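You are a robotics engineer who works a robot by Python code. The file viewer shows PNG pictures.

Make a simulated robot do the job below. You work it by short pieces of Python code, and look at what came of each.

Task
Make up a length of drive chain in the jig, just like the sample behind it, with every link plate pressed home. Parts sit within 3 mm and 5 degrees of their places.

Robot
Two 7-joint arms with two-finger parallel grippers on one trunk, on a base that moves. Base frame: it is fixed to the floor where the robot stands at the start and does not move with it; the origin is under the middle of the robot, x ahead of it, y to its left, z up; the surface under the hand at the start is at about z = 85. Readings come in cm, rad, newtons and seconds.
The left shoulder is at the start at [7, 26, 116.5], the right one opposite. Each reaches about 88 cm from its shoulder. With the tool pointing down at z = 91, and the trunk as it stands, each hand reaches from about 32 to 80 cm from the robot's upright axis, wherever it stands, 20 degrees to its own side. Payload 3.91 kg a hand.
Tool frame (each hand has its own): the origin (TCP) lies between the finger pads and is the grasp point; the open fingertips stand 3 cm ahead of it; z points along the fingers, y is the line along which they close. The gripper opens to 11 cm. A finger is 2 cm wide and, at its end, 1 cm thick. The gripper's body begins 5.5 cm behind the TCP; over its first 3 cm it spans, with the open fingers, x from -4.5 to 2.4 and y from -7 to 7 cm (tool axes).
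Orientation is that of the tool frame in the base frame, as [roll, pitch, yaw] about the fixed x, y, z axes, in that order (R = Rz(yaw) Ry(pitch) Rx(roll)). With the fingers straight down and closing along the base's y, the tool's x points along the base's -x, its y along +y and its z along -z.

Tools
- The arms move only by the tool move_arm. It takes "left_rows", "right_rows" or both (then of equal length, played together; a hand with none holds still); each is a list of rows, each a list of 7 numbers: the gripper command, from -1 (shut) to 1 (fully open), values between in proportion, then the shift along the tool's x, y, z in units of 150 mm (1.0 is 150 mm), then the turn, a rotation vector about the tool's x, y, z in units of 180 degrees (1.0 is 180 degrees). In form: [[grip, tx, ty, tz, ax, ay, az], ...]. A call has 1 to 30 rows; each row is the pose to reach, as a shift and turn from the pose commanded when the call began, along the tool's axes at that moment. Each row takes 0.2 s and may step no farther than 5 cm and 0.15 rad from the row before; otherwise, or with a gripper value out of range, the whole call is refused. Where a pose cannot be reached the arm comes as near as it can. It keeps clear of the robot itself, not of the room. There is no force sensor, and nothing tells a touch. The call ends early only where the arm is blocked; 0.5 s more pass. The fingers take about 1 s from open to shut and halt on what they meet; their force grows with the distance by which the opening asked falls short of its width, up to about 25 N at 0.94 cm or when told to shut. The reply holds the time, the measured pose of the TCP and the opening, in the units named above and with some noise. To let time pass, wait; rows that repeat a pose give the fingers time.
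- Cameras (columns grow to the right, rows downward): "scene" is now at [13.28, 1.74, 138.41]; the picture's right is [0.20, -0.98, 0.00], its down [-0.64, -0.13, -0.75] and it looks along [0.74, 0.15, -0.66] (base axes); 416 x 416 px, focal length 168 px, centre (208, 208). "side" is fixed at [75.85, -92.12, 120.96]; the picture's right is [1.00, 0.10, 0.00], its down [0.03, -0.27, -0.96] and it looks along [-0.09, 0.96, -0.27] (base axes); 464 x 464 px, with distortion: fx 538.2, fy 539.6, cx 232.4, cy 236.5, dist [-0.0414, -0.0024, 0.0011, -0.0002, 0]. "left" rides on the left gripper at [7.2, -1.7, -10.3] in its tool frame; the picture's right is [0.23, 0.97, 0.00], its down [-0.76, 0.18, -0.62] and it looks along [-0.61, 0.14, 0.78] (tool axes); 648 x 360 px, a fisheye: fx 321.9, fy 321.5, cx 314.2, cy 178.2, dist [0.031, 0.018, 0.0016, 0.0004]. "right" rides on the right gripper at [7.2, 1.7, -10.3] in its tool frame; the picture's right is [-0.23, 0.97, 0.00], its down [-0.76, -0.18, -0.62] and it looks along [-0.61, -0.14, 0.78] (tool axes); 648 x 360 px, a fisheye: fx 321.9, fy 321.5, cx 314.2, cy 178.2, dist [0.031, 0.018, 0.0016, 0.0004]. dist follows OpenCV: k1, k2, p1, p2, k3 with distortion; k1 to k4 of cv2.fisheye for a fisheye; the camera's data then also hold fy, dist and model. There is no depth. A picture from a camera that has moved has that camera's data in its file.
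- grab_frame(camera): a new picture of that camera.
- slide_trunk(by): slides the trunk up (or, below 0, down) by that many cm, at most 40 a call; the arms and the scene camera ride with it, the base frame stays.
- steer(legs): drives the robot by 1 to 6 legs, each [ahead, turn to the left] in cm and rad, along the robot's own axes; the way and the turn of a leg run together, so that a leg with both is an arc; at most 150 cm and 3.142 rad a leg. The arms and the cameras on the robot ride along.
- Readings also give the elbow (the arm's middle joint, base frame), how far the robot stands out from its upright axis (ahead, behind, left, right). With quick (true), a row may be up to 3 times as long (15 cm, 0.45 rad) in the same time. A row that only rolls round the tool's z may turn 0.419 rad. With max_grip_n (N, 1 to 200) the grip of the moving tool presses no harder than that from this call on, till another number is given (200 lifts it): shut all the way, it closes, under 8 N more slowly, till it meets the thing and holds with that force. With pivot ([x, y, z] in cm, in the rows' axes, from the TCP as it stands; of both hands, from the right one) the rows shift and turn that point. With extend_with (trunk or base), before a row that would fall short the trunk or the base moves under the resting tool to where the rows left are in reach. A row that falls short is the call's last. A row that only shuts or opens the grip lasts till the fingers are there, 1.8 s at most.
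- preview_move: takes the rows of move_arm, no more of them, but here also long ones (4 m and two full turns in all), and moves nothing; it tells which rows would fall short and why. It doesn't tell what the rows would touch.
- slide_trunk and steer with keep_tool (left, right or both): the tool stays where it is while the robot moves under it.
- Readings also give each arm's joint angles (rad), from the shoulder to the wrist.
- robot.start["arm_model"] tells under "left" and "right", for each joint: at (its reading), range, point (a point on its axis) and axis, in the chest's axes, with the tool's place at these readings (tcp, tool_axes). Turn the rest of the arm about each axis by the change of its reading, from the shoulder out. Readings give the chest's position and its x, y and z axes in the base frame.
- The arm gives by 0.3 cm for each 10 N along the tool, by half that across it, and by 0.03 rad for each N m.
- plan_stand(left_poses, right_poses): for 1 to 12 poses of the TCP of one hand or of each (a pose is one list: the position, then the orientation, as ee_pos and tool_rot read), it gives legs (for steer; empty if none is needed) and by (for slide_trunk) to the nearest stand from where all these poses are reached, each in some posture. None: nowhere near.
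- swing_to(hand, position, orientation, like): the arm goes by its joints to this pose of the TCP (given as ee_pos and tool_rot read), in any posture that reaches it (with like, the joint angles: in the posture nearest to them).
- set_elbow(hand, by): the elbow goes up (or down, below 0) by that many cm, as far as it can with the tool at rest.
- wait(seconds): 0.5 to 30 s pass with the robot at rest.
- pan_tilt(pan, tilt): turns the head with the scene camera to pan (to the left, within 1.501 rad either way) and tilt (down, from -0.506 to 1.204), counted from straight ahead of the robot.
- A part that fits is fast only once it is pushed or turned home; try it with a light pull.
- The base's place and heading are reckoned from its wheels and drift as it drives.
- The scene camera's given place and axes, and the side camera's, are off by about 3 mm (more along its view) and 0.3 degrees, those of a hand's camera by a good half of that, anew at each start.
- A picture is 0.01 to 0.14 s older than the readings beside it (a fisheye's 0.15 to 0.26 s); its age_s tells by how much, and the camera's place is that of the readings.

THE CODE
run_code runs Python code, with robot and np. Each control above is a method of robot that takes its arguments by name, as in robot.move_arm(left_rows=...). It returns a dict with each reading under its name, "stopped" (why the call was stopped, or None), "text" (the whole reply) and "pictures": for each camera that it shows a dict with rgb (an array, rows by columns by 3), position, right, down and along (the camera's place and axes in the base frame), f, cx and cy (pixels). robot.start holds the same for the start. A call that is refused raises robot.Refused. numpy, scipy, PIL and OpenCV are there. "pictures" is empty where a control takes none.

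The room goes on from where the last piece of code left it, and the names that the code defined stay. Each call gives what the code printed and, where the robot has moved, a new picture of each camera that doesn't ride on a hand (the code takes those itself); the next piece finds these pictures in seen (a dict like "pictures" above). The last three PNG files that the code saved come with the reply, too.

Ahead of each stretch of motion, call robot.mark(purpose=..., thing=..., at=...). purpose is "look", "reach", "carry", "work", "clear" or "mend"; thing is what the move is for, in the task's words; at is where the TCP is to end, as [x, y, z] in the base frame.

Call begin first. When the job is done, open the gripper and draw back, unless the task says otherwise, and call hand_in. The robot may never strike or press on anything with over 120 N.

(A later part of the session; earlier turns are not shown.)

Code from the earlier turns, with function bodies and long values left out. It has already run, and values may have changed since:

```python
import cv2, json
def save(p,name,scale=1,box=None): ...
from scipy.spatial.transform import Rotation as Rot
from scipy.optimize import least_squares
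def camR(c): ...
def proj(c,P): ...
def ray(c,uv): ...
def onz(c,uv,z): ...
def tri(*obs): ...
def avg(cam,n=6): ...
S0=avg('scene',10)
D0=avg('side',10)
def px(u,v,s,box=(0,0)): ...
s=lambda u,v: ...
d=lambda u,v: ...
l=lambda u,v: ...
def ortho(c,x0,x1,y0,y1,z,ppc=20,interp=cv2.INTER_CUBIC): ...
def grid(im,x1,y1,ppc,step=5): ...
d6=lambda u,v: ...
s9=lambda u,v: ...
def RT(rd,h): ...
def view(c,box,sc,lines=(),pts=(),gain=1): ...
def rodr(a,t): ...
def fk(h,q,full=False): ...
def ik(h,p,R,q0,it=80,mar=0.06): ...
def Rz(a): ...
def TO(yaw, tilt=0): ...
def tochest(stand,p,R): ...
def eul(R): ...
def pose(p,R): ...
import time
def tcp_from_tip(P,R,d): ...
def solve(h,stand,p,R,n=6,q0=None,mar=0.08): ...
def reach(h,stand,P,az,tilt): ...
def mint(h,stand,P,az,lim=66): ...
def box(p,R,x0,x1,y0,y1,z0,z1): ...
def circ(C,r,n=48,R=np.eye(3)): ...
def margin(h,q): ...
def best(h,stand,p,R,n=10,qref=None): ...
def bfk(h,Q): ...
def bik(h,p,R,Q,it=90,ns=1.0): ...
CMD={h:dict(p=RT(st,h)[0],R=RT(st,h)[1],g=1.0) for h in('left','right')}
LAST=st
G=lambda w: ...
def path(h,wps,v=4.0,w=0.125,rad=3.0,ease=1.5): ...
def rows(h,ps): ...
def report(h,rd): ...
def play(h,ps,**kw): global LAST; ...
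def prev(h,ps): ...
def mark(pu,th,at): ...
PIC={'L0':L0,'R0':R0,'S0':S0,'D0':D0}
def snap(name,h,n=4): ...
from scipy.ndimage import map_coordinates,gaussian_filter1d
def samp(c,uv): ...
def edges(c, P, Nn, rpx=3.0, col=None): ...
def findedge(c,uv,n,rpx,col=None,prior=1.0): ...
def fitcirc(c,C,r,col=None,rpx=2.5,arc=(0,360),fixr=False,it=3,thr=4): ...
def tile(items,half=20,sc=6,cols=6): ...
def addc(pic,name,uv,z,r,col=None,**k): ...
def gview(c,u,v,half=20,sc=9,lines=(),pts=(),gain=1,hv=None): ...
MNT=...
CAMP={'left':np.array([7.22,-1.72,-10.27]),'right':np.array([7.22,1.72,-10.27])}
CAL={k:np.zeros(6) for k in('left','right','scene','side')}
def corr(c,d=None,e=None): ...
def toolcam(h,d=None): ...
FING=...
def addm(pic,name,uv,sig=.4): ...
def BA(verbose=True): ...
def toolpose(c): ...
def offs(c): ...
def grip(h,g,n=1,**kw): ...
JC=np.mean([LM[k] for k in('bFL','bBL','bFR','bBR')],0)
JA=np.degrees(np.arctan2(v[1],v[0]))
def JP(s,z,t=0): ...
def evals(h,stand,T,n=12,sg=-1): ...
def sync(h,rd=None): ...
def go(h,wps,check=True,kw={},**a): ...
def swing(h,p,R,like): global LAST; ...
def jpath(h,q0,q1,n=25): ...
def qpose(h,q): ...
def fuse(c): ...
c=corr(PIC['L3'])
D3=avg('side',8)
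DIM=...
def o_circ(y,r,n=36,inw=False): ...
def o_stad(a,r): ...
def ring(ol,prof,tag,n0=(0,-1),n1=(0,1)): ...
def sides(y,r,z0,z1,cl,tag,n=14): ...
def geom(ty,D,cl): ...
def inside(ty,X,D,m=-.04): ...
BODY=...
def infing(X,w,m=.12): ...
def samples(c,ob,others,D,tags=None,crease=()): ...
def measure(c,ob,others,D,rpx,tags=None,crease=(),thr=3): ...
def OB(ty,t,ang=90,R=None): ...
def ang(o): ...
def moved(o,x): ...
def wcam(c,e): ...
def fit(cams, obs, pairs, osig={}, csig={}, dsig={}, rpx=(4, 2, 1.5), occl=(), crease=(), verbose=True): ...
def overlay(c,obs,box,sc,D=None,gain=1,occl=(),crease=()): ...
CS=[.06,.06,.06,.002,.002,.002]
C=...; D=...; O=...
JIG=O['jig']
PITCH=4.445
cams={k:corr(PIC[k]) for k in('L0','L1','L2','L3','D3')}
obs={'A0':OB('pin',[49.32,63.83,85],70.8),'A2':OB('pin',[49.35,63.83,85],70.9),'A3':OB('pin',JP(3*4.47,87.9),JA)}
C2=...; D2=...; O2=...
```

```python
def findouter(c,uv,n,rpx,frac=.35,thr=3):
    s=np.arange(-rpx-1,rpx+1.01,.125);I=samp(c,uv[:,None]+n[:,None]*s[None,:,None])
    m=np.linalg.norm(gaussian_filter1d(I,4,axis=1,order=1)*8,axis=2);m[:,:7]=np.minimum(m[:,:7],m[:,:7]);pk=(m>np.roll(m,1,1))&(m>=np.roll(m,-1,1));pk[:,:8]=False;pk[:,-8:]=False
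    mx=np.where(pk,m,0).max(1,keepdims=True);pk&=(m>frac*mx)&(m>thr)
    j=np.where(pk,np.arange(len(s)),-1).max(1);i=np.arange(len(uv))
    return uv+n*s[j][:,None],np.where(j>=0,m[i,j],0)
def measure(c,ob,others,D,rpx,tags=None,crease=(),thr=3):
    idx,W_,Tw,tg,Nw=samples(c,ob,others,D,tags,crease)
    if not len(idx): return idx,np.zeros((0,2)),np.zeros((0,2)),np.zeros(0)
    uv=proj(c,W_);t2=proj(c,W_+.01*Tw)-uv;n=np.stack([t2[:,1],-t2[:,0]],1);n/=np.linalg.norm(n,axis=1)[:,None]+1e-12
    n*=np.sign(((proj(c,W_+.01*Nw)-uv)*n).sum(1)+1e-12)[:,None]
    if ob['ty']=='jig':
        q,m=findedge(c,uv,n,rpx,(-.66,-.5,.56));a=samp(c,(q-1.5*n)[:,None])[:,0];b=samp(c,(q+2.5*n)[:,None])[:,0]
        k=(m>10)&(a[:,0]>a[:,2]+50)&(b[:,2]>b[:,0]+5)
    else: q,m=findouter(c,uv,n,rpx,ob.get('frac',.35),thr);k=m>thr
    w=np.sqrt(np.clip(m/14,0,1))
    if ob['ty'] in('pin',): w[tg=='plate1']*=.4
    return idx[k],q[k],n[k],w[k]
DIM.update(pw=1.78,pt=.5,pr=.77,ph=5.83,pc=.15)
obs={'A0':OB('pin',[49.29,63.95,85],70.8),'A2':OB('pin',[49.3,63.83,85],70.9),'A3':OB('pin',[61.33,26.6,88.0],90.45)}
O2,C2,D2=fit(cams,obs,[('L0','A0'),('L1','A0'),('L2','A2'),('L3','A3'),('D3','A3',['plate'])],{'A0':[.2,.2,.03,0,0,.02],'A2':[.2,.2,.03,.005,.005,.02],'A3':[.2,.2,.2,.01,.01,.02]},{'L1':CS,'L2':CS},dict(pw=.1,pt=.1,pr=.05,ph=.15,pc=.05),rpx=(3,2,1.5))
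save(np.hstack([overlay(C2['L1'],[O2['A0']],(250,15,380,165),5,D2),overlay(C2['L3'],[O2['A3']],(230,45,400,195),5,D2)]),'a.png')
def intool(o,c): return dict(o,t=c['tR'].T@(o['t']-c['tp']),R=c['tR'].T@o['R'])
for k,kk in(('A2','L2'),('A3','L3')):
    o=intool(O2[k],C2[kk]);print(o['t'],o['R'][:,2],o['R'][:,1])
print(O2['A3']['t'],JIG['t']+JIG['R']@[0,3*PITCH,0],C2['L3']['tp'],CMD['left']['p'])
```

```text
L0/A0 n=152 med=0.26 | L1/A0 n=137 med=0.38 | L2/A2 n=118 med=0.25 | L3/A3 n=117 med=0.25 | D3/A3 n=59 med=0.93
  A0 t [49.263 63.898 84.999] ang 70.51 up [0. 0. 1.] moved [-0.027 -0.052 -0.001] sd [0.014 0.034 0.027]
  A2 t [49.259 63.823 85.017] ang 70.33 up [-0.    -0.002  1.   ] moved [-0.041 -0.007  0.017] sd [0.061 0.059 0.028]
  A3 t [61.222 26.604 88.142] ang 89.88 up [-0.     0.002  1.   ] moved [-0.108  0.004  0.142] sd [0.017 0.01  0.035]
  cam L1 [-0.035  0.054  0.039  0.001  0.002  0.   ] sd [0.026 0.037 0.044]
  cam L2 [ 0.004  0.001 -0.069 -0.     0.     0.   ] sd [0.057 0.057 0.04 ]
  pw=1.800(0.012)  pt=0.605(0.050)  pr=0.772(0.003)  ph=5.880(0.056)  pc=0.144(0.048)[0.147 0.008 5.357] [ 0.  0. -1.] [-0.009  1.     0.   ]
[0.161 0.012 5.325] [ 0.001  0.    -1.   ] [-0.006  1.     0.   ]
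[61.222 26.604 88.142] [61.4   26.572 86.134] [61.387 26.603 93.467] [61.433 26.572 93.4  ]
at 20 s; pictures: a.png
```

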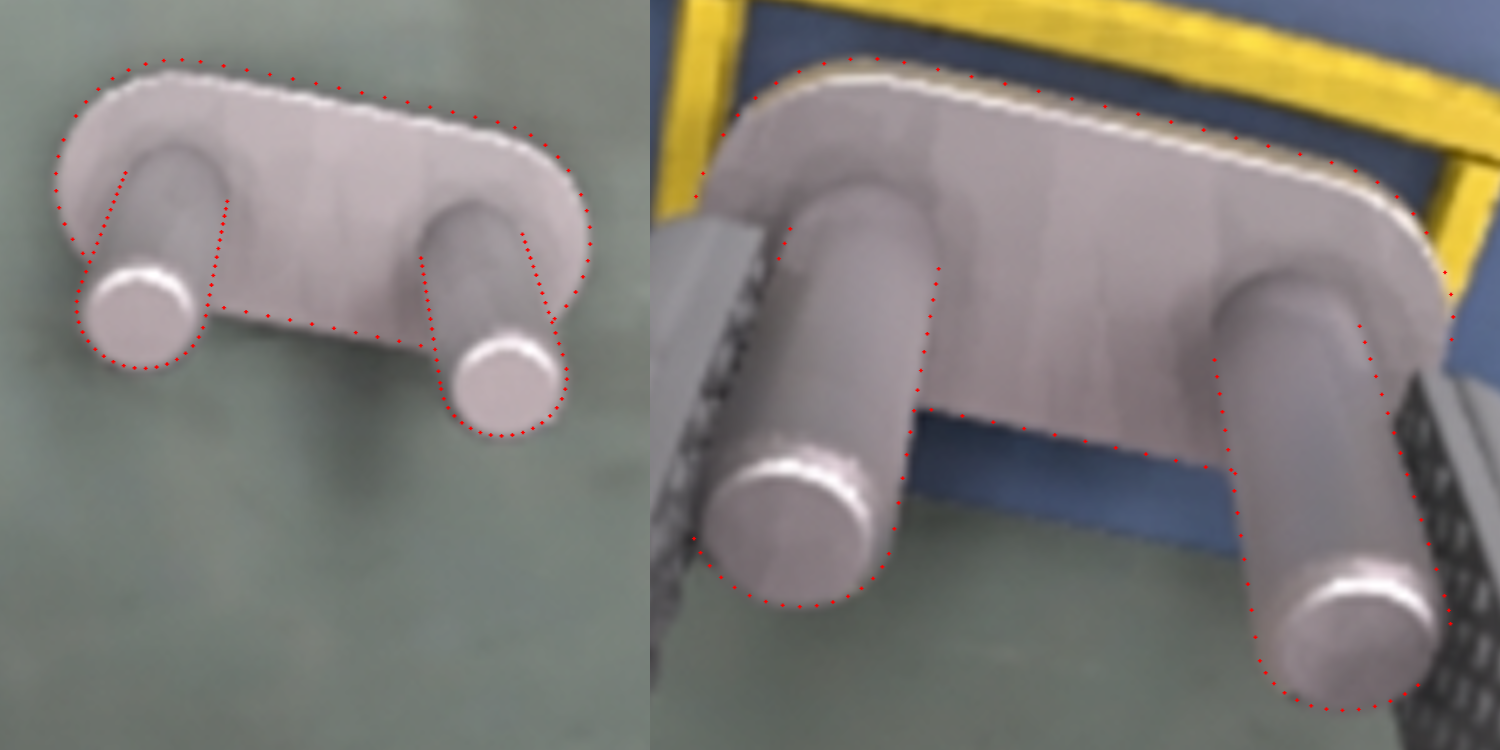

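```python
CRE={'pin':('plate2',),'op':('plate2',),'bush':('hole0',),'rol':('hole1',),'ip':(),'jig':()}
SKIP={'pin':('plate0','plate1'),'op':('plate0','plate1'),'bush':(),'rol':(),'ip':(),'jig':()}
_samples=samples
def samples(c,ob,others,D,tags=None,crease=()):
    r=_samples(c,ob,others,D,tags,ob.get('cre',CRE[ob['ty']]));k=~np.isin(r[3],list(ob.get('skip',SKIP[ob['ty']])));return tuple(a[k] for a in r)
def measure(c,ob,others,D,rpx,tags=None,crease=(),thr=3):
    idx,W_,Tw,tg,Nw=samples(c,ob,others,D,tags,crease)
    if not len(idx): return idx,np.zeros((0,2)),np.zeros((0,2)),np.zeros(0)
    uv=proj(c,W_);t2=proj(c,W_+.01*Tw)-uv;n=np.stack([t2[:,1],-t2[:,0]],1);n/=np.linalg.norm(n,axis=1)[:,None]+1e-12
    n*=np.sign(((proj(c,W_+.01*Nw)-uv)*n).sum(1)+1e-12)[:,None]
    if ob['ty']=='jig':
        q,m=findedge(c,uv,n,rpx,(-.66,-.5,.56));a=samp(c,(q-1.5*n)[:,None])[:,0];b=samp(c,(q+2.5*n)[:,None])[:,0]
        k=(m>10)&(a[:,0]>a[:,2]+50)&(b[:,2]>b[:,0]+5)
    else: q,m=findouter(c,uv,n,rpx,ob.get('frac',.7),thr);k=m>thr
    w=np.sqrt(np.clip(m/14,0,1))
    return idx[k],q[k],n[k],w[k]
DIM.update(pw=1.78,pt=.5,pr=.77,ph=5.85,pc=.15)
obs={'A0':OB('pin',[49.29,63.95,85],70.8),'A2':OB('pin',[49.3,63.83,85],70.9),'A3':OB('pin',[61.3,26.6,88.1],90.45)}
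O2,C2,D2=fit(cams,obs,[('L0','A0'),('L1','A0'),('L2','A2'),('L3','A3'),('D3','A3',['plate'])],{'A0':[.2,.2,.03,0,0,.02],'A2':[.2,.2,.03,.005,.005,.02],'A3':[.2,.2,.2,.01,.01,.02]},{'L1':CS,'L2':CS},dict(pw=.1,pt=.1,pr=.05,ph=.15,pc=.05),rpx=(3,2,1.5))
save(np.hstack([overlay(C2['L1'],[O2['A0']],(250,15,380,165),5,D2),overlay(C2['L3'],[O2['A3']],(230,45,400,195),5,D2)]),'a.png')
save(overlay(C2['D3'],[O2['A3'],JIG],(200,215,250,255),18,D2),'b.png')
for k,kk in(('A2','L2'),('A3','L3')):
    o=intool(O2[k],C2[kk]);print(o['t'],o['R'][:,2],o['R'][:,1])
print(O2['A3']['t'],JIG['t']+JIG['R']@[0,3*PITCH,0],C2['L3']['tp'],CMD['left']['p'])
```

```text
L0/A0 n=155 med=0.15 | L1/A0 n=140 med=0.40 | L2/A2 n=117 med=0.23 | L3/A3 n=118 med=0.25 | D3/A3 n=58 med=0.75
  A0 t [49.273 63.925 84.995] ang 70.65 up [0. 0. 1.] moved [-0.017 -0.025 -0.005] sd [0.013 0.034 0.028]
  A2 t [49.282 63.814 85.012] ang 70.80 up [-0.002 -0.     1.   ] moved [-0.018 -0.016  0.012] sd [0.06  0.059 0.028]
  A3 t [61.268 26.602 88.06 ] ang 90.32 up [-0.     0.004  1.   ] moved [-0.032  0.002 -0.04 ] sd [0.014 0.01  0.046]
  cam L1 [-0.097  0.09   0.06   0.001  0.003  0.   ] sd [0.027 0.036 0.044]
  cam L2 [ 0.002  0.001 -0.047 -0.     0.     0.   ] sd [0.057 0.057 0.043]
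  pw=1.814(0.005)  pt=0.559(0.044)  pr=0.774(0.003)  ph=5.858(0.060)  pc=0.149(0.048)[0.118 0.006 5.384] [ 0.003  0.001 -1.   ] [-0.001  1.     0.001]
[0.115 0.009 5.408] [ 0.001  0.002 -1.   ] [0.002 1.    0.002]
[61.268 26.602 88.06 ] [61.4   26.572 86.134] [61.387 26.603 93.467] [61.433 26.572 93.4  ]
at 20 s; pictures: a.png, b.png
```

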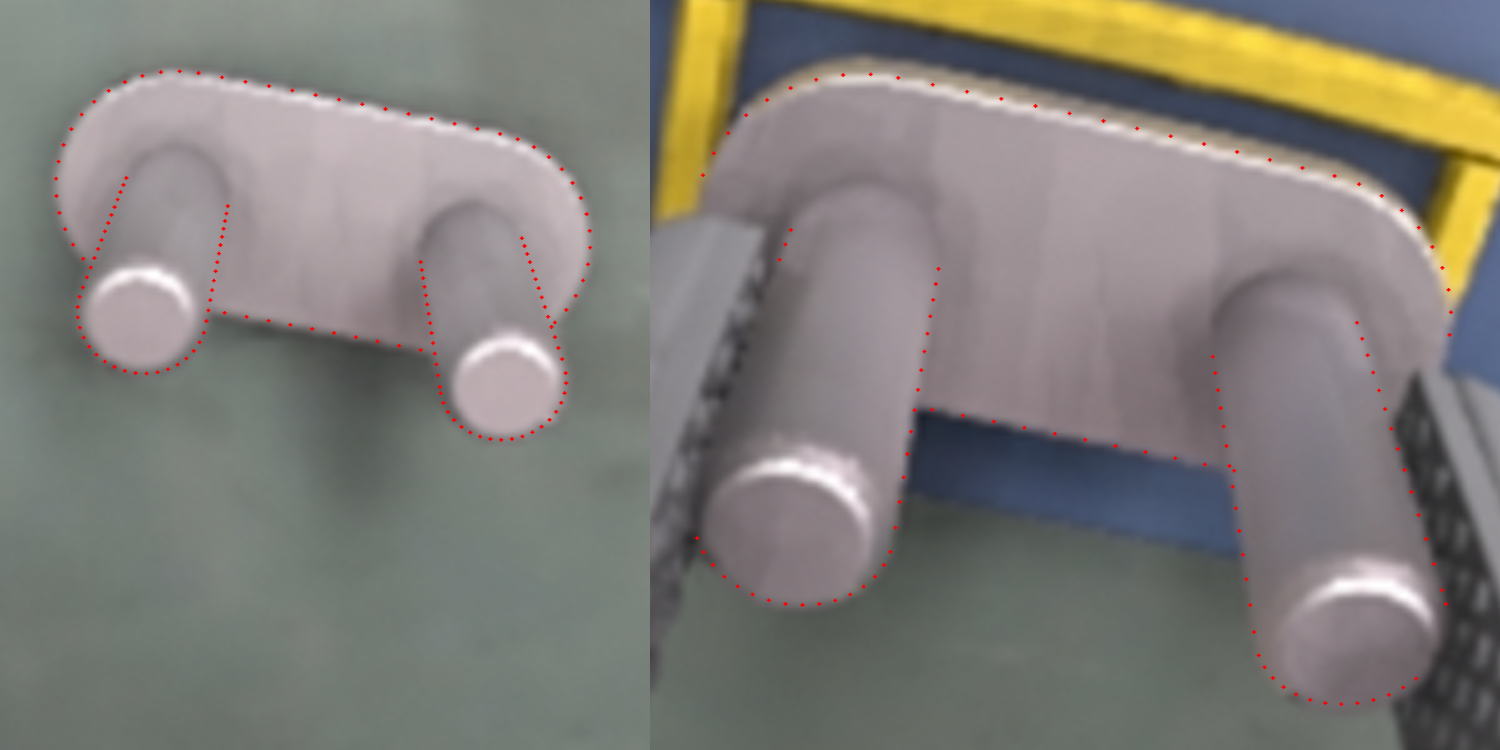

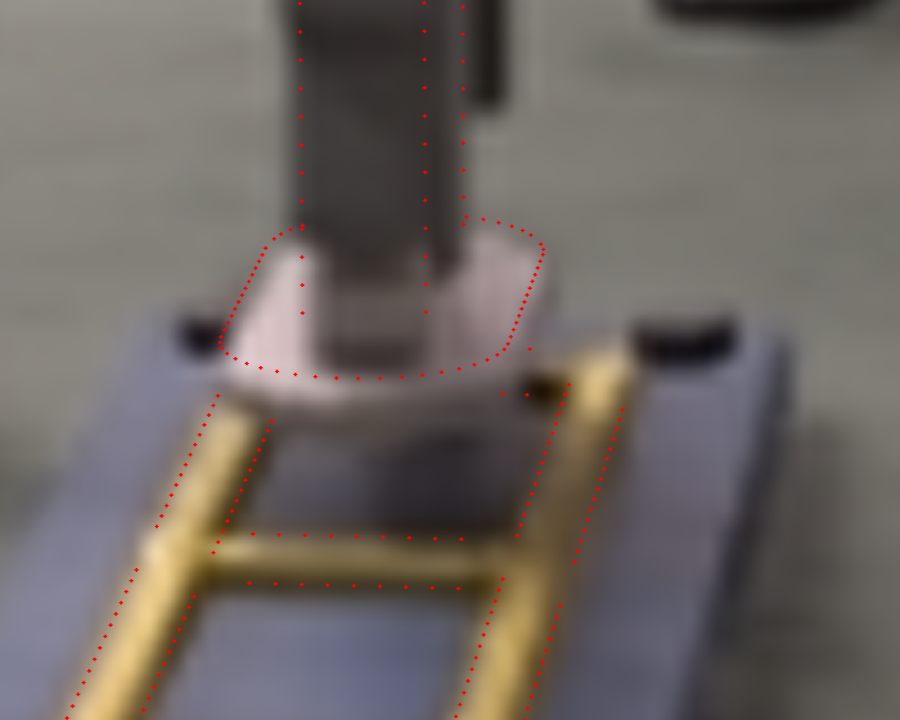

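```python
DIM.update(pw=1.8,pt=.53,pr=.77,ph=5.85,pc=.15)
_snap=snap
def snap(name,h,n=4):
    c=_snap(name,h,n);return fuse(c)
p=CMD['left']['p']
go('left',[dict(p=[p[0]+.06,p[1]-.02,91.65],R=TO(180.55))],v=.7)
c=snap('L4','left');D4=snap('D4','side',8)
save(view(c,(200,30,470,200),4.5),'a.png');save(view(D4,(190,205,260,260),12),'b.png')
```

```text
left t 21.1 stopped None p [61.53 26.55 91.75] err [ 0.037 -0.002  0.1  ] rot err [-0.001 -0.003 -0.005] w 5.95 q [ 1.88  0.4  -2.18  1.37 -1.15  0.37  2.53] chest z 116.46
at 21 s; pictures: scene, side, a.png, b.png
```

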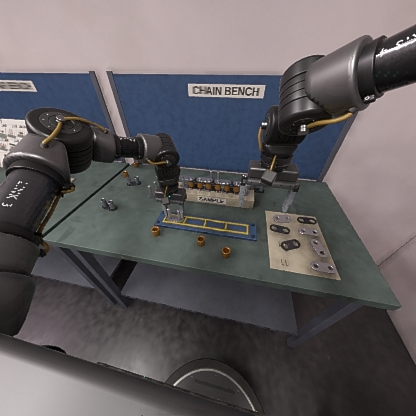

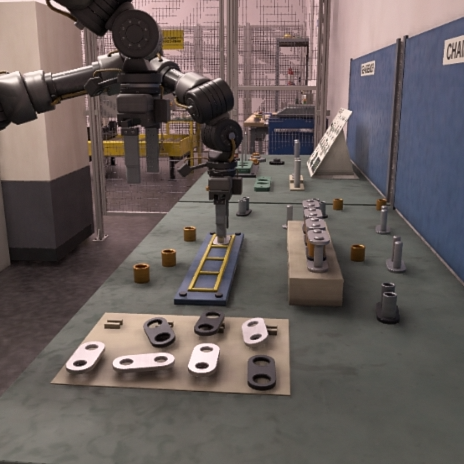

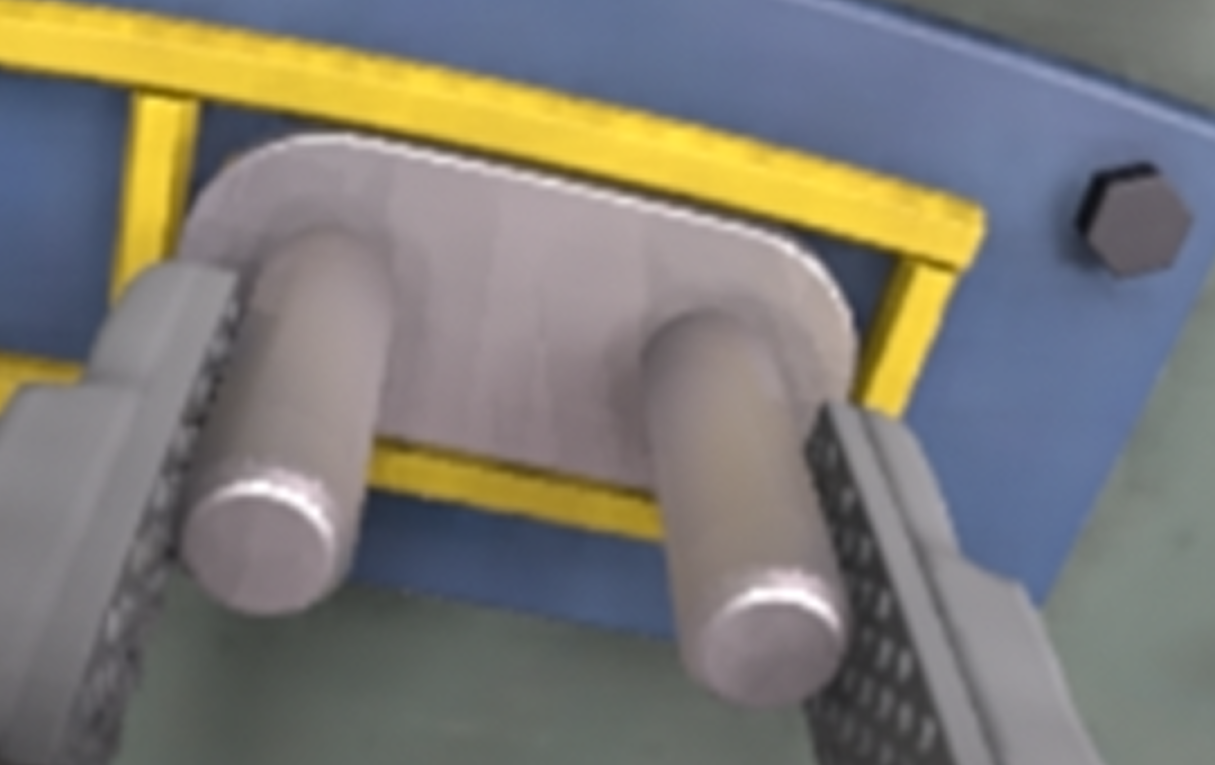

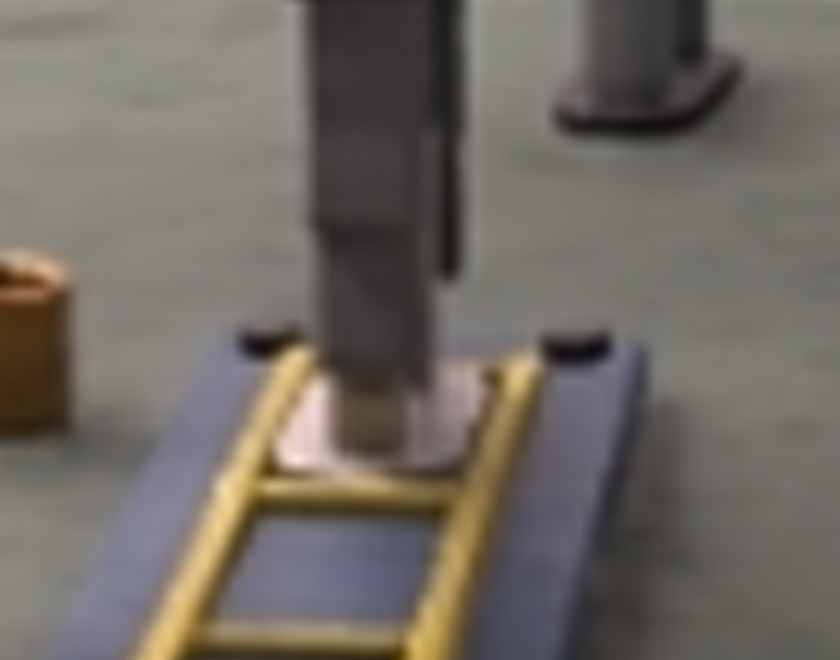

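```python
def go2(wl,wr,**a):
    global LAST
    pl=path('left',wl,**a);pr=path('right',wr,**a)
    for h,ps in(('left',pl),('right',pr)):
        r=prev(h,ps)
        if 'every row is in reach' not in r['text']: print(h,r['text']);raise RuntimeError('preview')
    n=max(len(pl),len(pr));pl+=[pl[-1]]*(n-len(pl));pr+=[pr[-1]]*(n-len(pr))
    for i in range(0,n,30):
        rd=robot.move_arm(left_rows=rows('left',pl[i:i+30]),right_rows=rows('right',pr[i:i+30]));LAST=rd
        for h,ps in(('left',pl),('right',pr)): e=ps[i:i+30][-1];CMD[h].update(p=e[0],R=e[1],g=e[2])
        if rd['stopped'] or 'short' in rd['text']: print(rd['text']);raise RuntimeError('stopped')
    report('left',rd);report('right',rd)
mark('clear','pin link',[50,42,106])
grip('left',G(7.2))
c=snap('L5','left');snap('D5','side',8)
p=CMD['left']['p']
go2([dict(p=p+[0,0,5],v=3),dict(p=[52,40,106],R=TO(120),g=G(7.8))],[dict(p=[45,-33,110],R=TO(100))])
c=snap('L6','left');save(c,'a.png',2);c=snap('R1','right');save(c,'b.png',2);snap('D6','side',8);snap('S6','scene',8);
```

```text
left t 21.7 stopped None p [61.55 26.56 91.73] err [0.057 0.008 0.08 ] rot err [-0.003 -0.004  0.003] w 7.18 q [ 1.88  0.4  -2.18  1.36 -1.15  0.37  2.54] chest z 116.46
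left t 25.2 stopped None p [ 51.89  39.95 106.08] err [-0.11 -0.05  0.08] rot err [ 0.003  0.003 -0.002] w 7.79 q [ 2.37  0.72 -2.39  1.71 -1.27  0.53  1.35] chest z 116.5
right t 25.2 stopped None p [ 44.83 -33.15 109.94] err [-0.17 -0.15 -0.06] rot err [ 0.    -0.003  0.001] w 11.01 q [ 2.5   0.73 -2.26  2.04 -1.28  0.58 -2.15] chest z 116.5
at 25 s; pictures: scene, side, a.png, b.png
```

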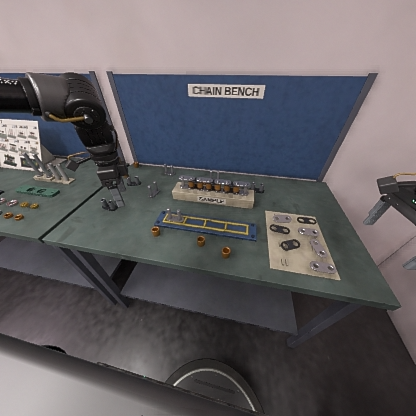

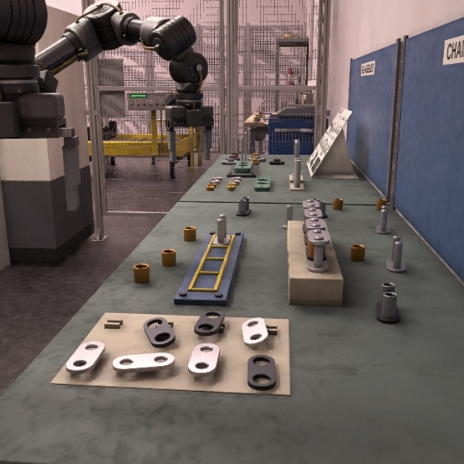

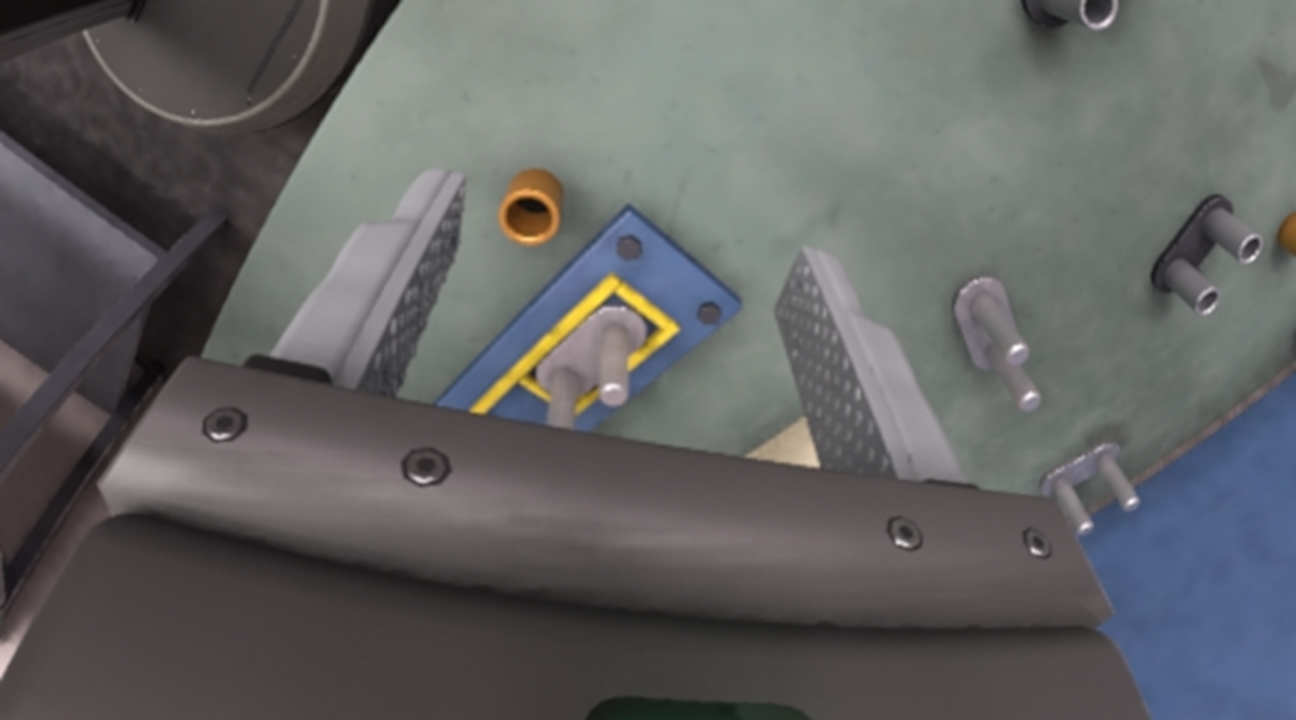

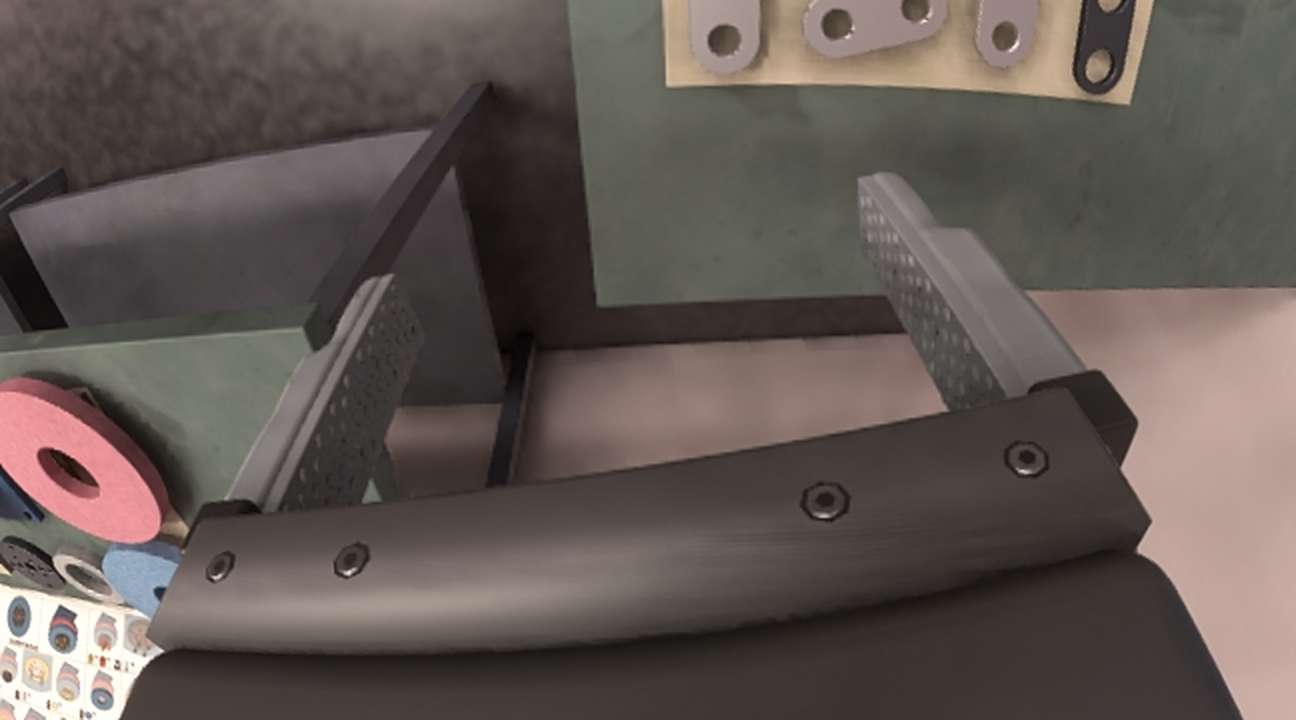

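```python
FP=np.array([2.897,.065,.973])
def fit(cams,obs,pairs,osig={},csig={},dsig={},hsig={},rpx=(4,2,1.5),occl=(),verbose=True,extra=None):
    keys=[('o',k,np.array(v,float)) for k,v in osig.items()]+[('c',k,np.array(v,float)) for k,v in csig.items()]+[('h',k,np.array(v,float)) for k,v in hsig.items()]+[('d',k,np.array([v],float)) for k,v in dsig.items()]
    sig=np.concatenate([k[2] for k in keys]);fr=sig>0;x=np.zeros(fr.sum())
    def un(x):
        f=np.zeros(len(sig));f[fr]=x*sig[fr];O=dict(obs);C=dict(cams);D=dict(DIM);i=0;H={}
        for ty,k,s in keys:
            v=f[i:i+len(s)];i+=len(s)
            if ty=='o':O[k]=moved(obs[k],v)
            elif ty=='c':C[k]=wcam(cams[k],v)
            elif ty=='h':
                H[k]=v
                for ck in C:
                    if C[ck]['hand']==k: C[ck]=corr(C[ck],v)
            else:D[k]=DIM[k]+v[0]
        D['H']=H;return O,C,D,f
    for r_ in rpx:
        O,C,D,_=un(x);M=[]
        for pr in pairs:
            ck,ok=pr[:2];oth=[O[p[1]] for p in pairs if p[0]==ck]+list(occl)
            m=measure(C[ck],O[ok],oth,D,r_,pr[2] if len(pr)>2 else None);cl=O[ok]['R'].T@(C[ck]['position']-O[ok]['t'])
            M.append((ck,ok,m,cl,geom(O[ok]['ty'],D,cl)[0][m[0]]))
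        cache={}
        def res(x,parts=False):
            O,C,D,_=un(x);out=[];dk=tuple(D[k] for k in dsig)
            for j,(ck,ok,(idx,q,n,w),cl,P) in enumerate(M):
                if not len(idx): out.append(np.zeros(0));continue
                if dsig:
                    if (j,dk) not in cache: cache[(j,dk)]=geom(O[ok]['ty'],D,cl)[0][idx]
                    P=cache[(j,dk)]
                e=((proj(C[ck],P@O[ok]['R'].T+O[ok]['t'])-q)*n).sum(1)
                if parts: out.append(e)
                else: s_=.35 if r_<3 else .8;out.append(np.sign(e)*w*np.sqrt(np.log1p((e/s_)**2))*.6)
            if parts: return out
            for h,v in D['H'].items():
                if h in MNT:
                    tc=toolcam(h,CAL[h]+v)
                    out+=[(proj(tc,[sx*FP[2],sg*(w/2+FP[1]),FP[0]])[0]-uv)/.8 for hh,w,sg,sx,uv in FING if hh==h]
            if extra: out.append(np.atleast_1d(extra(O,C,D)))
            return np.concatenate(out+[x])
        o=least_squares(res,x,max_nfev=12);x=o.x
    O,C,D,f=un(x);sd=np.zeros(len(sig));sd[fr]=np.sqrt(np.diag(np.linalg.inv(o.jac.T@o.jac)))*sig[fr]
    if verbose:
        print(' | '.join('%s/%s %d %.2f'%(m[0],m[1],len(e),np.median(np.abs(e)) if len(e) else -1) for m,e in zip(M,res(x,True))));i=0
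        for ty,k,s in keys:
            v=f[i:i+len(s)];u=sd[i:i+len(s)];i+=len(s)
            if ty=='o': print(' ',k,'t',O[k]['t'],'ang %.2f'%ang(O[k]),'up',O[k]['R'][:2,2],'moved',v[:3],'sd',u[:3])
            elif ty in'ch': print('  cam',k,v[:3],np.round(v[3:]*1000,1),'sd',u[:3])
            else: print('  %s=%.3f(%.3f)'%(k,D[k],u[0]),end='')
    return O,C,D
def JP(s,z,t=0): return np.r_[(JIG['t']+JIG['R']@[t,s,0])[:2],z]
PIC['D0']=D0;PIC['S0']=S0
names=('L0','L1','L2','L3','L4','L5','L6','R0','D0','D6','S6')
cams={k:corr(PIC[k]) for k in names}
obs={'jig':JIG,'A0':OB('pin',[49.28,63.92,85],70.7),'A2':OB('pin',[49.3,63.83,85],70.8),'A5':OB('pin',JP(3*PITCH,86.15),90.5),
 'B':OB('pin',[79.05,45.05,85],-16),'C':OB('pin',[101.2,45.1,85],80),'D':OB('pin',[99.1,16.1,85],84),'a':OB('bush',[64,61.1,85],81),'b':OB('bush',[85.7,60,85],119),'c':OB('bush',[92.95,-9.3,85],84),
 'r1':OB('rol',[52.93,31.59,85]),'r2':OB('rol',[51.94,12.61,85]),'r3':OB('rol',[48.9,2.5,85]),'r4':OB('rol',[91.8,19.9,85]),'r5':OB('rol',[91.9,69.5,85]),'r6':OB('rol',[105,70.3,85])}
save(overlay(cams['L6'],list(obs.values()),(220,0,648,280),3.4),'a.png')
save(overlay(cams['D6'],list(obs.values()),(125,190,420,330),5),'b.png')
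save(view(cams['S6'],(160,160,280,215),12),'c.png')
```

```text
at 25 s; pictures: a.png, b.png, c.png
```

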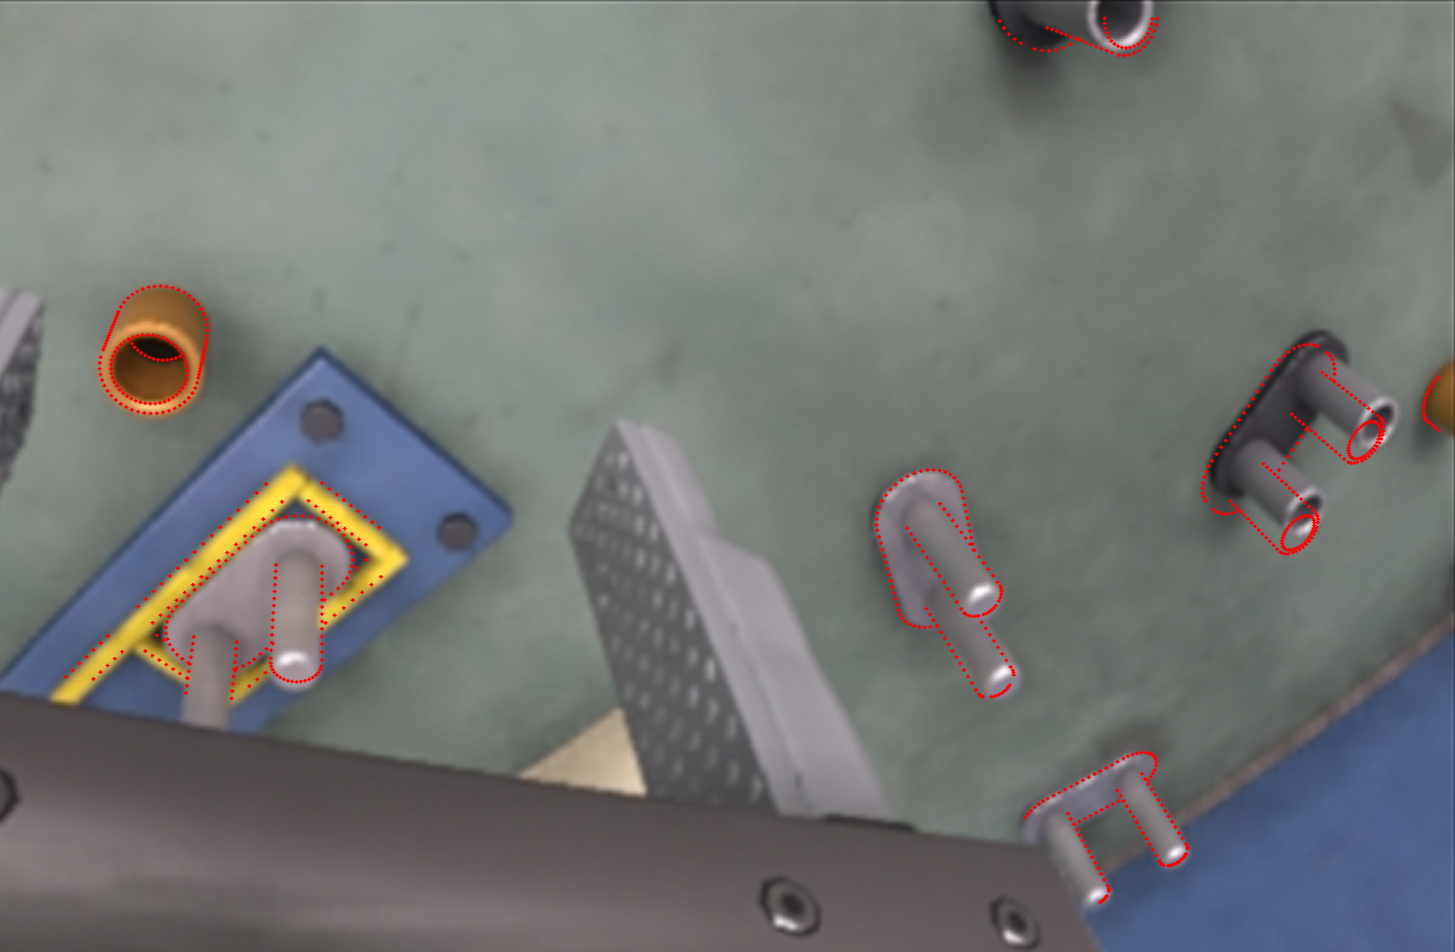

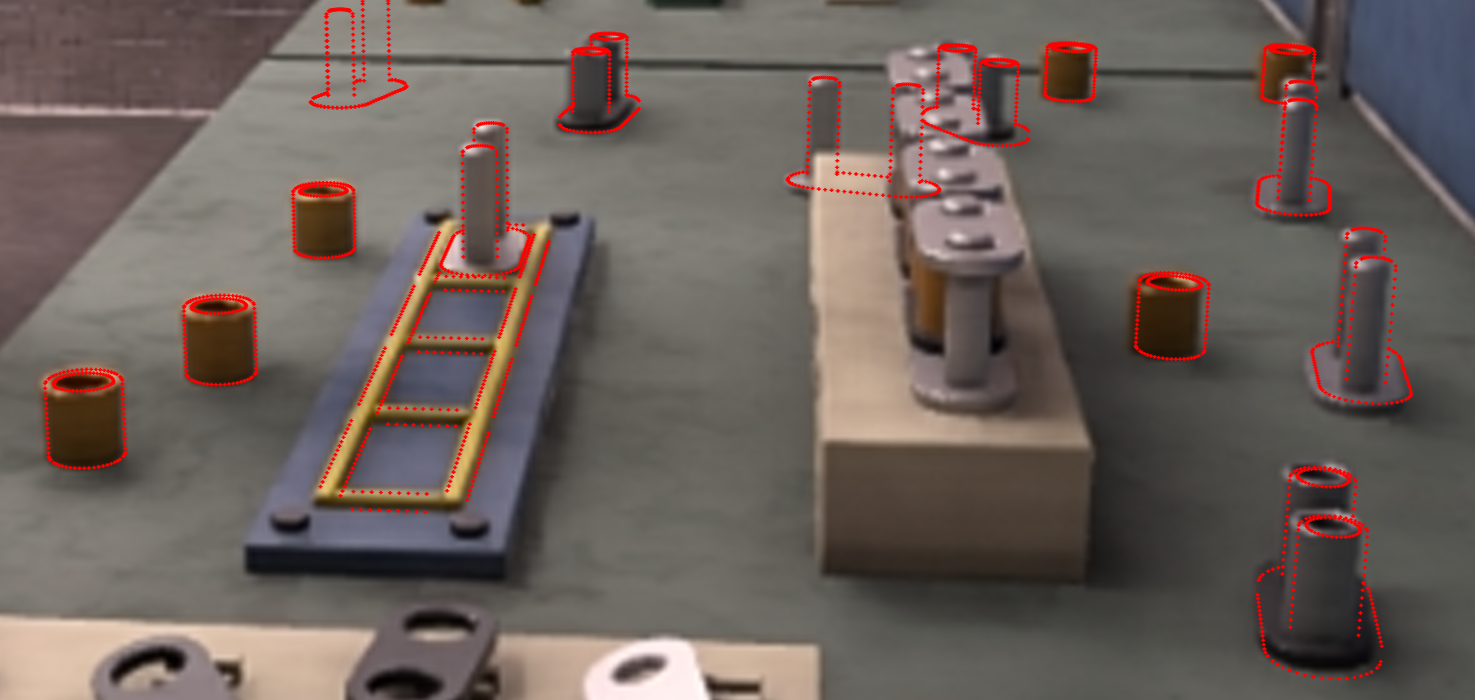

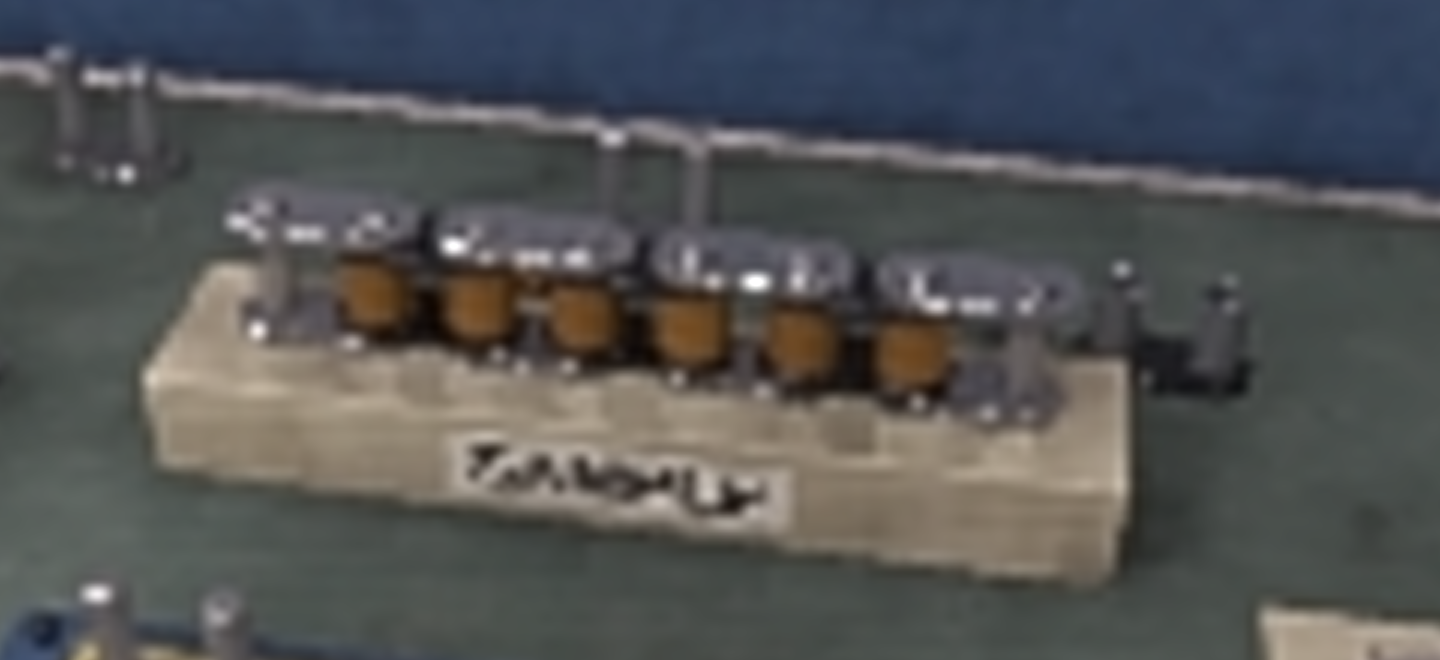

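```python
def fixside(c):
    for k in('position','right','down','along'): c[k]=D0[k]
    return c
for k in PIC:
    if PIC[k]['hand']=='side': print(k,PIC[k]['position'],end=' ');fixside(PIC[k])
cams={k:corr(PIC[k]) for k in names}
b1=onz(cams['L6'],px(1377,418,3.4,(220,0)),89.35);b2=onz(cams['L6'],px(1303,512,3.4,(220,0)),89.35);print(b1,b2)
obs['b']=OB('bush',np.r_[(b1+b2)[:2]/2,85],np.degrees(np.arctan2(*(b1-b2)[1::-1])));obs['c']['t']+=[-.2,.7,0];obs['r4']['t']+=[-.2,0,0];obs['D']['t']+=[-.15,0,0];obs['a']['t']+=[-.1,.2,0]
pairs=[('L0','jig'),('L0','A0'),('L0','r1'),('L0','r2'),('L1','A0'),('L1','r1'),('L1','a'),('L1','jig'),('L2','A2'),('L3','jig'),('L3','a'),('L4','jig'),('L5','jig'),('L5','A5'),('L5','a'),('L6','jig'),('L6','A5'),('L6','r1'),('L6','B'),('L6','b'),('L6','C'),('L6','a'),('R0','jig'),('R0','r1'),('R0','r2')]+[('D0',k) for k in('jig','A0','a','C','D','c','r1','r2','r3','r4','r5','r6')]+[('D6','A5')]
S2=[.4,.4,0,0,0,.04];osig={k:(S2 if o['ty']!='rol' else [.4,.4,0,0,0,0]) for k,o in obs.items()};osig['jig']=[.2,.2,.1,0,0,.01];osig['A5']=[.2,.2,.1,0,0,.02]
CS=[.05,.05,.05,.002,.002,.002];HS=[.1,.1,.1,.004,.004,.004]
t0=time.time()
O,C,D=fit(cams,obs,pairs,osig,{k:CS for k in names if k[0] in 'LR'},dict(pitch=.03,pw=.05,pt=.07,pr=.03,ph=.1,br=.05,bi=.05,bh=.15,rr=.05,ri=.05,rh=.1,jh1=.05,jh2=.05,jw=.03,jd=.03,ja=.03),{'left':HS,'right':HS,'side':[.2,.2,.3,.004,.004,.004]},rpx=(3,2,1.5),extra=lambda O,C,D:(O['A5']['t'][2]-O['jig']['t'][2])/.01)
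print(time.time()-t0)
```

```text
D0 [ 75.85 -92.12 120.96] D3 [ 75.85 -92.12 120.96] D4 [ 75.85 -92.12 120.96] D5 [ 75.85 -92.12 120.96] D6 [ 75.85 -92.12 120.96] [84.054 62.74  89.35 ] [85.874 58.515 89.35 ]
L0/jig 257 0.12 | L0/A0 153 0.14 | L0/r1 142 0.24 | L0/r2 118 0.13 | L1/A0 140 0.36 | L1/r1 122 0.14 | L1/a 54 0.11 | L1/jig 110 0.12 | L2/A2 118 0.17 | L3/jig 197 0.12 | L3/a 156 0.23 | L4/jig 169 0.12 | L5/jig 165 0.13 | L5/A5 143 0.26 | L5/a 82 0.18 | L6/jig 57 0.14 | L6/A5 114 0.28 | L6/r1 135 0.24 | L6/B 133 0.27 | L6/b 218 0.16 | L6/C 114 0.26 | L6/a 53 0.22 | R0/jig 309 0.12 | R0/r1 69 0.15 | R0/r2 59 0.24 | D0/jig 175 0.13 | D0/A0 145 0.20 | D0/a 204 0.25 | D0/C 142 0.25 | D0/D 141 0.27 | D0/c 212 0.26 | D0/r1 124 0.25 | D0/r2 124 0.25 | D0/r3 124 0.13 | D0/r4 124 0.25 | D0/r5 124 0.14 | D0/r6 107 0.39 | D6/A5 137 0.28
  jig t [61.482 13.251 86.271] ang 90.58 up [0. 0.] moved [-0.054  0.013  0.137] sd [0.029 0.027 0.017]
  A0 t [49.306 63.895 85.   ] ang 70.63 up [0. 0.] moved [ 0.026 -0.025  0.   ] sd [0.038 0.038 0.   ]
  A2 t [49.259 63.812 85.   ] ang 70.76 up [0. 0.] moved [-0.041 -0.018  0.   ] sd [0.054 0.052 0.   ]
  A5 t [61.35  26.528 86.268] ang 90.54 up [0. 0.] moved [-0.051 -0.044  0.118] sd [0.026 0.025 0.018]
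  B t [79.058 45.146 85.   ] ang -12.17 up [0. 0.] moved [0.008 0.096 0.   ] sd [0.047 0.036 0.   ]
  C t [100.933  45.088  85.   ] ang 79.93 up [0. 0.] moved [-0.267 -0.012  0.   ] sd [0.061 0.055 0.   ]
  D t [98.705 15.655 85.   ] ang 83.46 up [0. 0.] moved [-0.245 -0.445  0.   ] sd [0.064 0.117 0.   ]
  a t [63.663 61.052 85.   ] ang 81.94 up [0. 0.] moved [-0.237 -0.248  0.   ] sd [0.039 0.036 0.   ]
  b t [85.26  60.749 85.   ] ang 111.28 up [0. 0.] moved [0.296 0.121 0.   ] sd [0.058 0.05  0.   ]
  c t [92.837 -8.737 85.   ] ang 83.19 up [0. 0.] moved [ 0.087 -0.137  0.   ] sd [0.066 0.1   0.   ]
  r1 t [52.895 31.696 85.   ] ang 90.00 up [0. 0.] moved [-0.035  0.106  0.   ] sd [0.026 0.026 0.   ]
  r2 t [51.893 12.716 85.   ] ang 90.00 up [0. 0.] moved [-0.047  0.106  0.   ] sd [0.03  0.031 0.   ]
  r3 t [48.767  2.657 85.   ] ang 90.00 up [0. 0.] moved [-0.133  0.157  0.   ] sd [0.046 0.079 0.   ]
  r4 t [91.44  19.803 85.   ] ang 90.00 up [0. 0.] moved [-0.16  -0.097  0.   ] sd [0.055 0.106 0.   ]
  r5 t [91.525 69.513 85.   ] ang 90.00 up [0. 0.] moved [-0.375  0.013  0.   ] sd [0.067 0.172 0.   ]
  r6 t [104.605  70.148  85.   ] ang 90.00 up [0. 0.] moved [-0.395 -0.152  0.   ] sd [0.083 0.208 0.   ]
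  cam L0 [ 0.064  0.009 -0.069] [ 1.3 -0.7  0.6] sd [0.033 0.031 0.026]
  cam L1 [0.01  0.044 0.084] [ 0.7  2.2 -0.1] sd [0.035 0.035 0.03 ]
  cam L2 [ 0.001  0.    -0.043] [-0.6 -0.1  0. ] sd [0.05  0.05  0.028]
  cam L3 [-0.009  0.009  0.225] [-1.6  0.3 -0.8] sd [0.024 0.025 0.022]
  cam L4 [ 0.    -0.023 -0.067] [ 0.7  0.6 -1. ] sd [0.024 0.024 0.027]
  cam L5 [-0.006 -0.015 -0.075] [-1.   0.3  1.2] sd [0.023 0.023 0.021]
  cam L6 [-0.018 -0.044  0.013] [ 0.3 -1.   0.2] sd [0.028 0.035 0.029]
  cam R0 [-0.02  0.03  0.  ] [-0.1  0.1  1.5] sd [0.042 0.04  0.044]
  cam left [-0.011  0.121 -0.003] [-7.6 -0.4 -1.4] sd [0.022 0.023 0.027]
  cam right [-0.022  0.005 -0.014] [ 0.1 -1.9  0.8] sd [0.038 0.039 0.043]
  cam side [0.135 0.032 0.016] [-0.7  1.3 -1.6] sd [0.112 0.071 0.153]
  pitch=4.444(0.004)  pw=1.809(0.004)  pt=0.595(0.016)  pr=0.769(0.003)  ph=5.929(0.017)  br=1.079(0.006)  bi=0.770(0.010)  bh=4.319(0.013)  rr=1.467(0.005)  ri=1.117(0.005)  rh=2.985(0.013)  jh1=0.369(0.016)  jh2=0.550(0.022)  jw=0.350(0.004)  jd=0.318(0.006)  ja=2.264(0.003)79.00617957115173
at 25 s; pictures: none, as the robot has not moved
```

```python
H=D.pop('H')
for k,v in H.items(): CAL[k]=CAL[k]+v
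DIM.update({k:v for k,v in D.items()});DIM.update(pitch=4.445,bi=.79,pt=.56,ph=5.9);JIG=O['jig']
WORLD={k:O[k] for k in('jig','B','C','D','a','b','c','r1','r2','r3','r4','r5','r6')};WORLD['A']=O['A5']
def base(rd=None):
    x,y,a=(rd or LAST)['robot x, y, heading'];return np.array([x,y,0.]),rodr([0,0,1],a)
def steer(legs,**k):
    global LAST
    b0,B0=base();rd=robot.steer(legs=legs,**k);LAST=rd;b1,B1=base()
    if not k.get('keep_tool'):
        for h in CMD: CMD[h]['p']=b1+B1@B0.T@(CMD[h]['p']-b0);CMD[h]['R']=B1@B0.T@CMD[h]['R']
    print(rd['robot x, y, heading'],rd['stopped']);report('left',rd);report('right',rd);return rd
dx,dy=15.0+.18,25+.07;a=np.arctan2(dy,dx)
mark('reach','pin link',[72,36,106])
rd=steer([[0,float(a)],[float(np.hypot(dx,dy)),0],[0,float(np.radians(-28)-a)]]);print(rd['text'])
a1=robot.grab_frame(camera='left')['pictures']['left'];time.sleep(.6);a2=robot.grab_frame(camera='left')['pictures']['left']
print(a1['age_s'],a2['age_s'],a1['position'],a2['position'],cv2.phaseCorrelate(a1['rgb'][:170].mean(2),a2['rgb'][:170].mean(2)))
c=snap('L7','left');save(c,'a.png',2);snap('S7','scene',6);snap('D7','side',6);snap('R7','right');
```

```text
[15.09, 25.89, -0.455] None
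left t 33.7 stopped None p [ 79.13  39.03 106.05] err [-0.454  0.142  0.05 ] rot err [0.001 0.    0.002] w 7.79 q [ 2.37  0.72 -2.38  1.71 -1.27  0.53  1.35] chest z 116.34
right t 33.7 stopped None p [ 40.75 -23.58 109.99] err [-0.402 -0.009 -0.01 ] rot err [ 0.001 -0.001  0.006] w 11.01 q [ 2.5   0.73 -2.25  2.04 -1.28  0.58 -2.15] chest z 116.34
t: 33.7
left_ee_pos: [79.13, 39.03, 106.05]
left_tool_rot: [3.142, -0.001, 1.64]
left_grip_width: 7.79
left_joint angles: [2.365, 0.723, -2.382, 1.709, -1.272, 0.529, 1.351]
left_elbow: [62.97, 57.28, 136.08]
right_ee_pos: [40.75, -23.58, 109.99]
right_tool_rot: [3.141, -0.001, 1.295]
right_grip_width: 11.01
right_joint angles: [2.503, 0.731, -2.253, 2.044, -1.281, 0.583, -2.155]
right_elbow: [16.89, -30.15, 139.28]
trunk travel left (down, up): [-67.4, 26.6]
robot x, y, heading: [15.09, 25.89, -0.455]
stands out: [58.0, 28.4, 57.9, 57.4]
chest position: [14.89, 25.92, 116.34]
chest axes: [[0.8992, -0.4376, -0.0002], [0.4376, 0.8992, -0.0004], [0.0004, 0.0002, 1.0]]
head pan, tilt: [0.206, 0.716]
0.201 0.201 [ 76.77  46.09 116.26] [ 76.77  46.09 116.26] ((-0.006237309870869012, -0.009860800874122333), 0.969760800782253)
at 34 s; pictures: scene, side, a.png
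```

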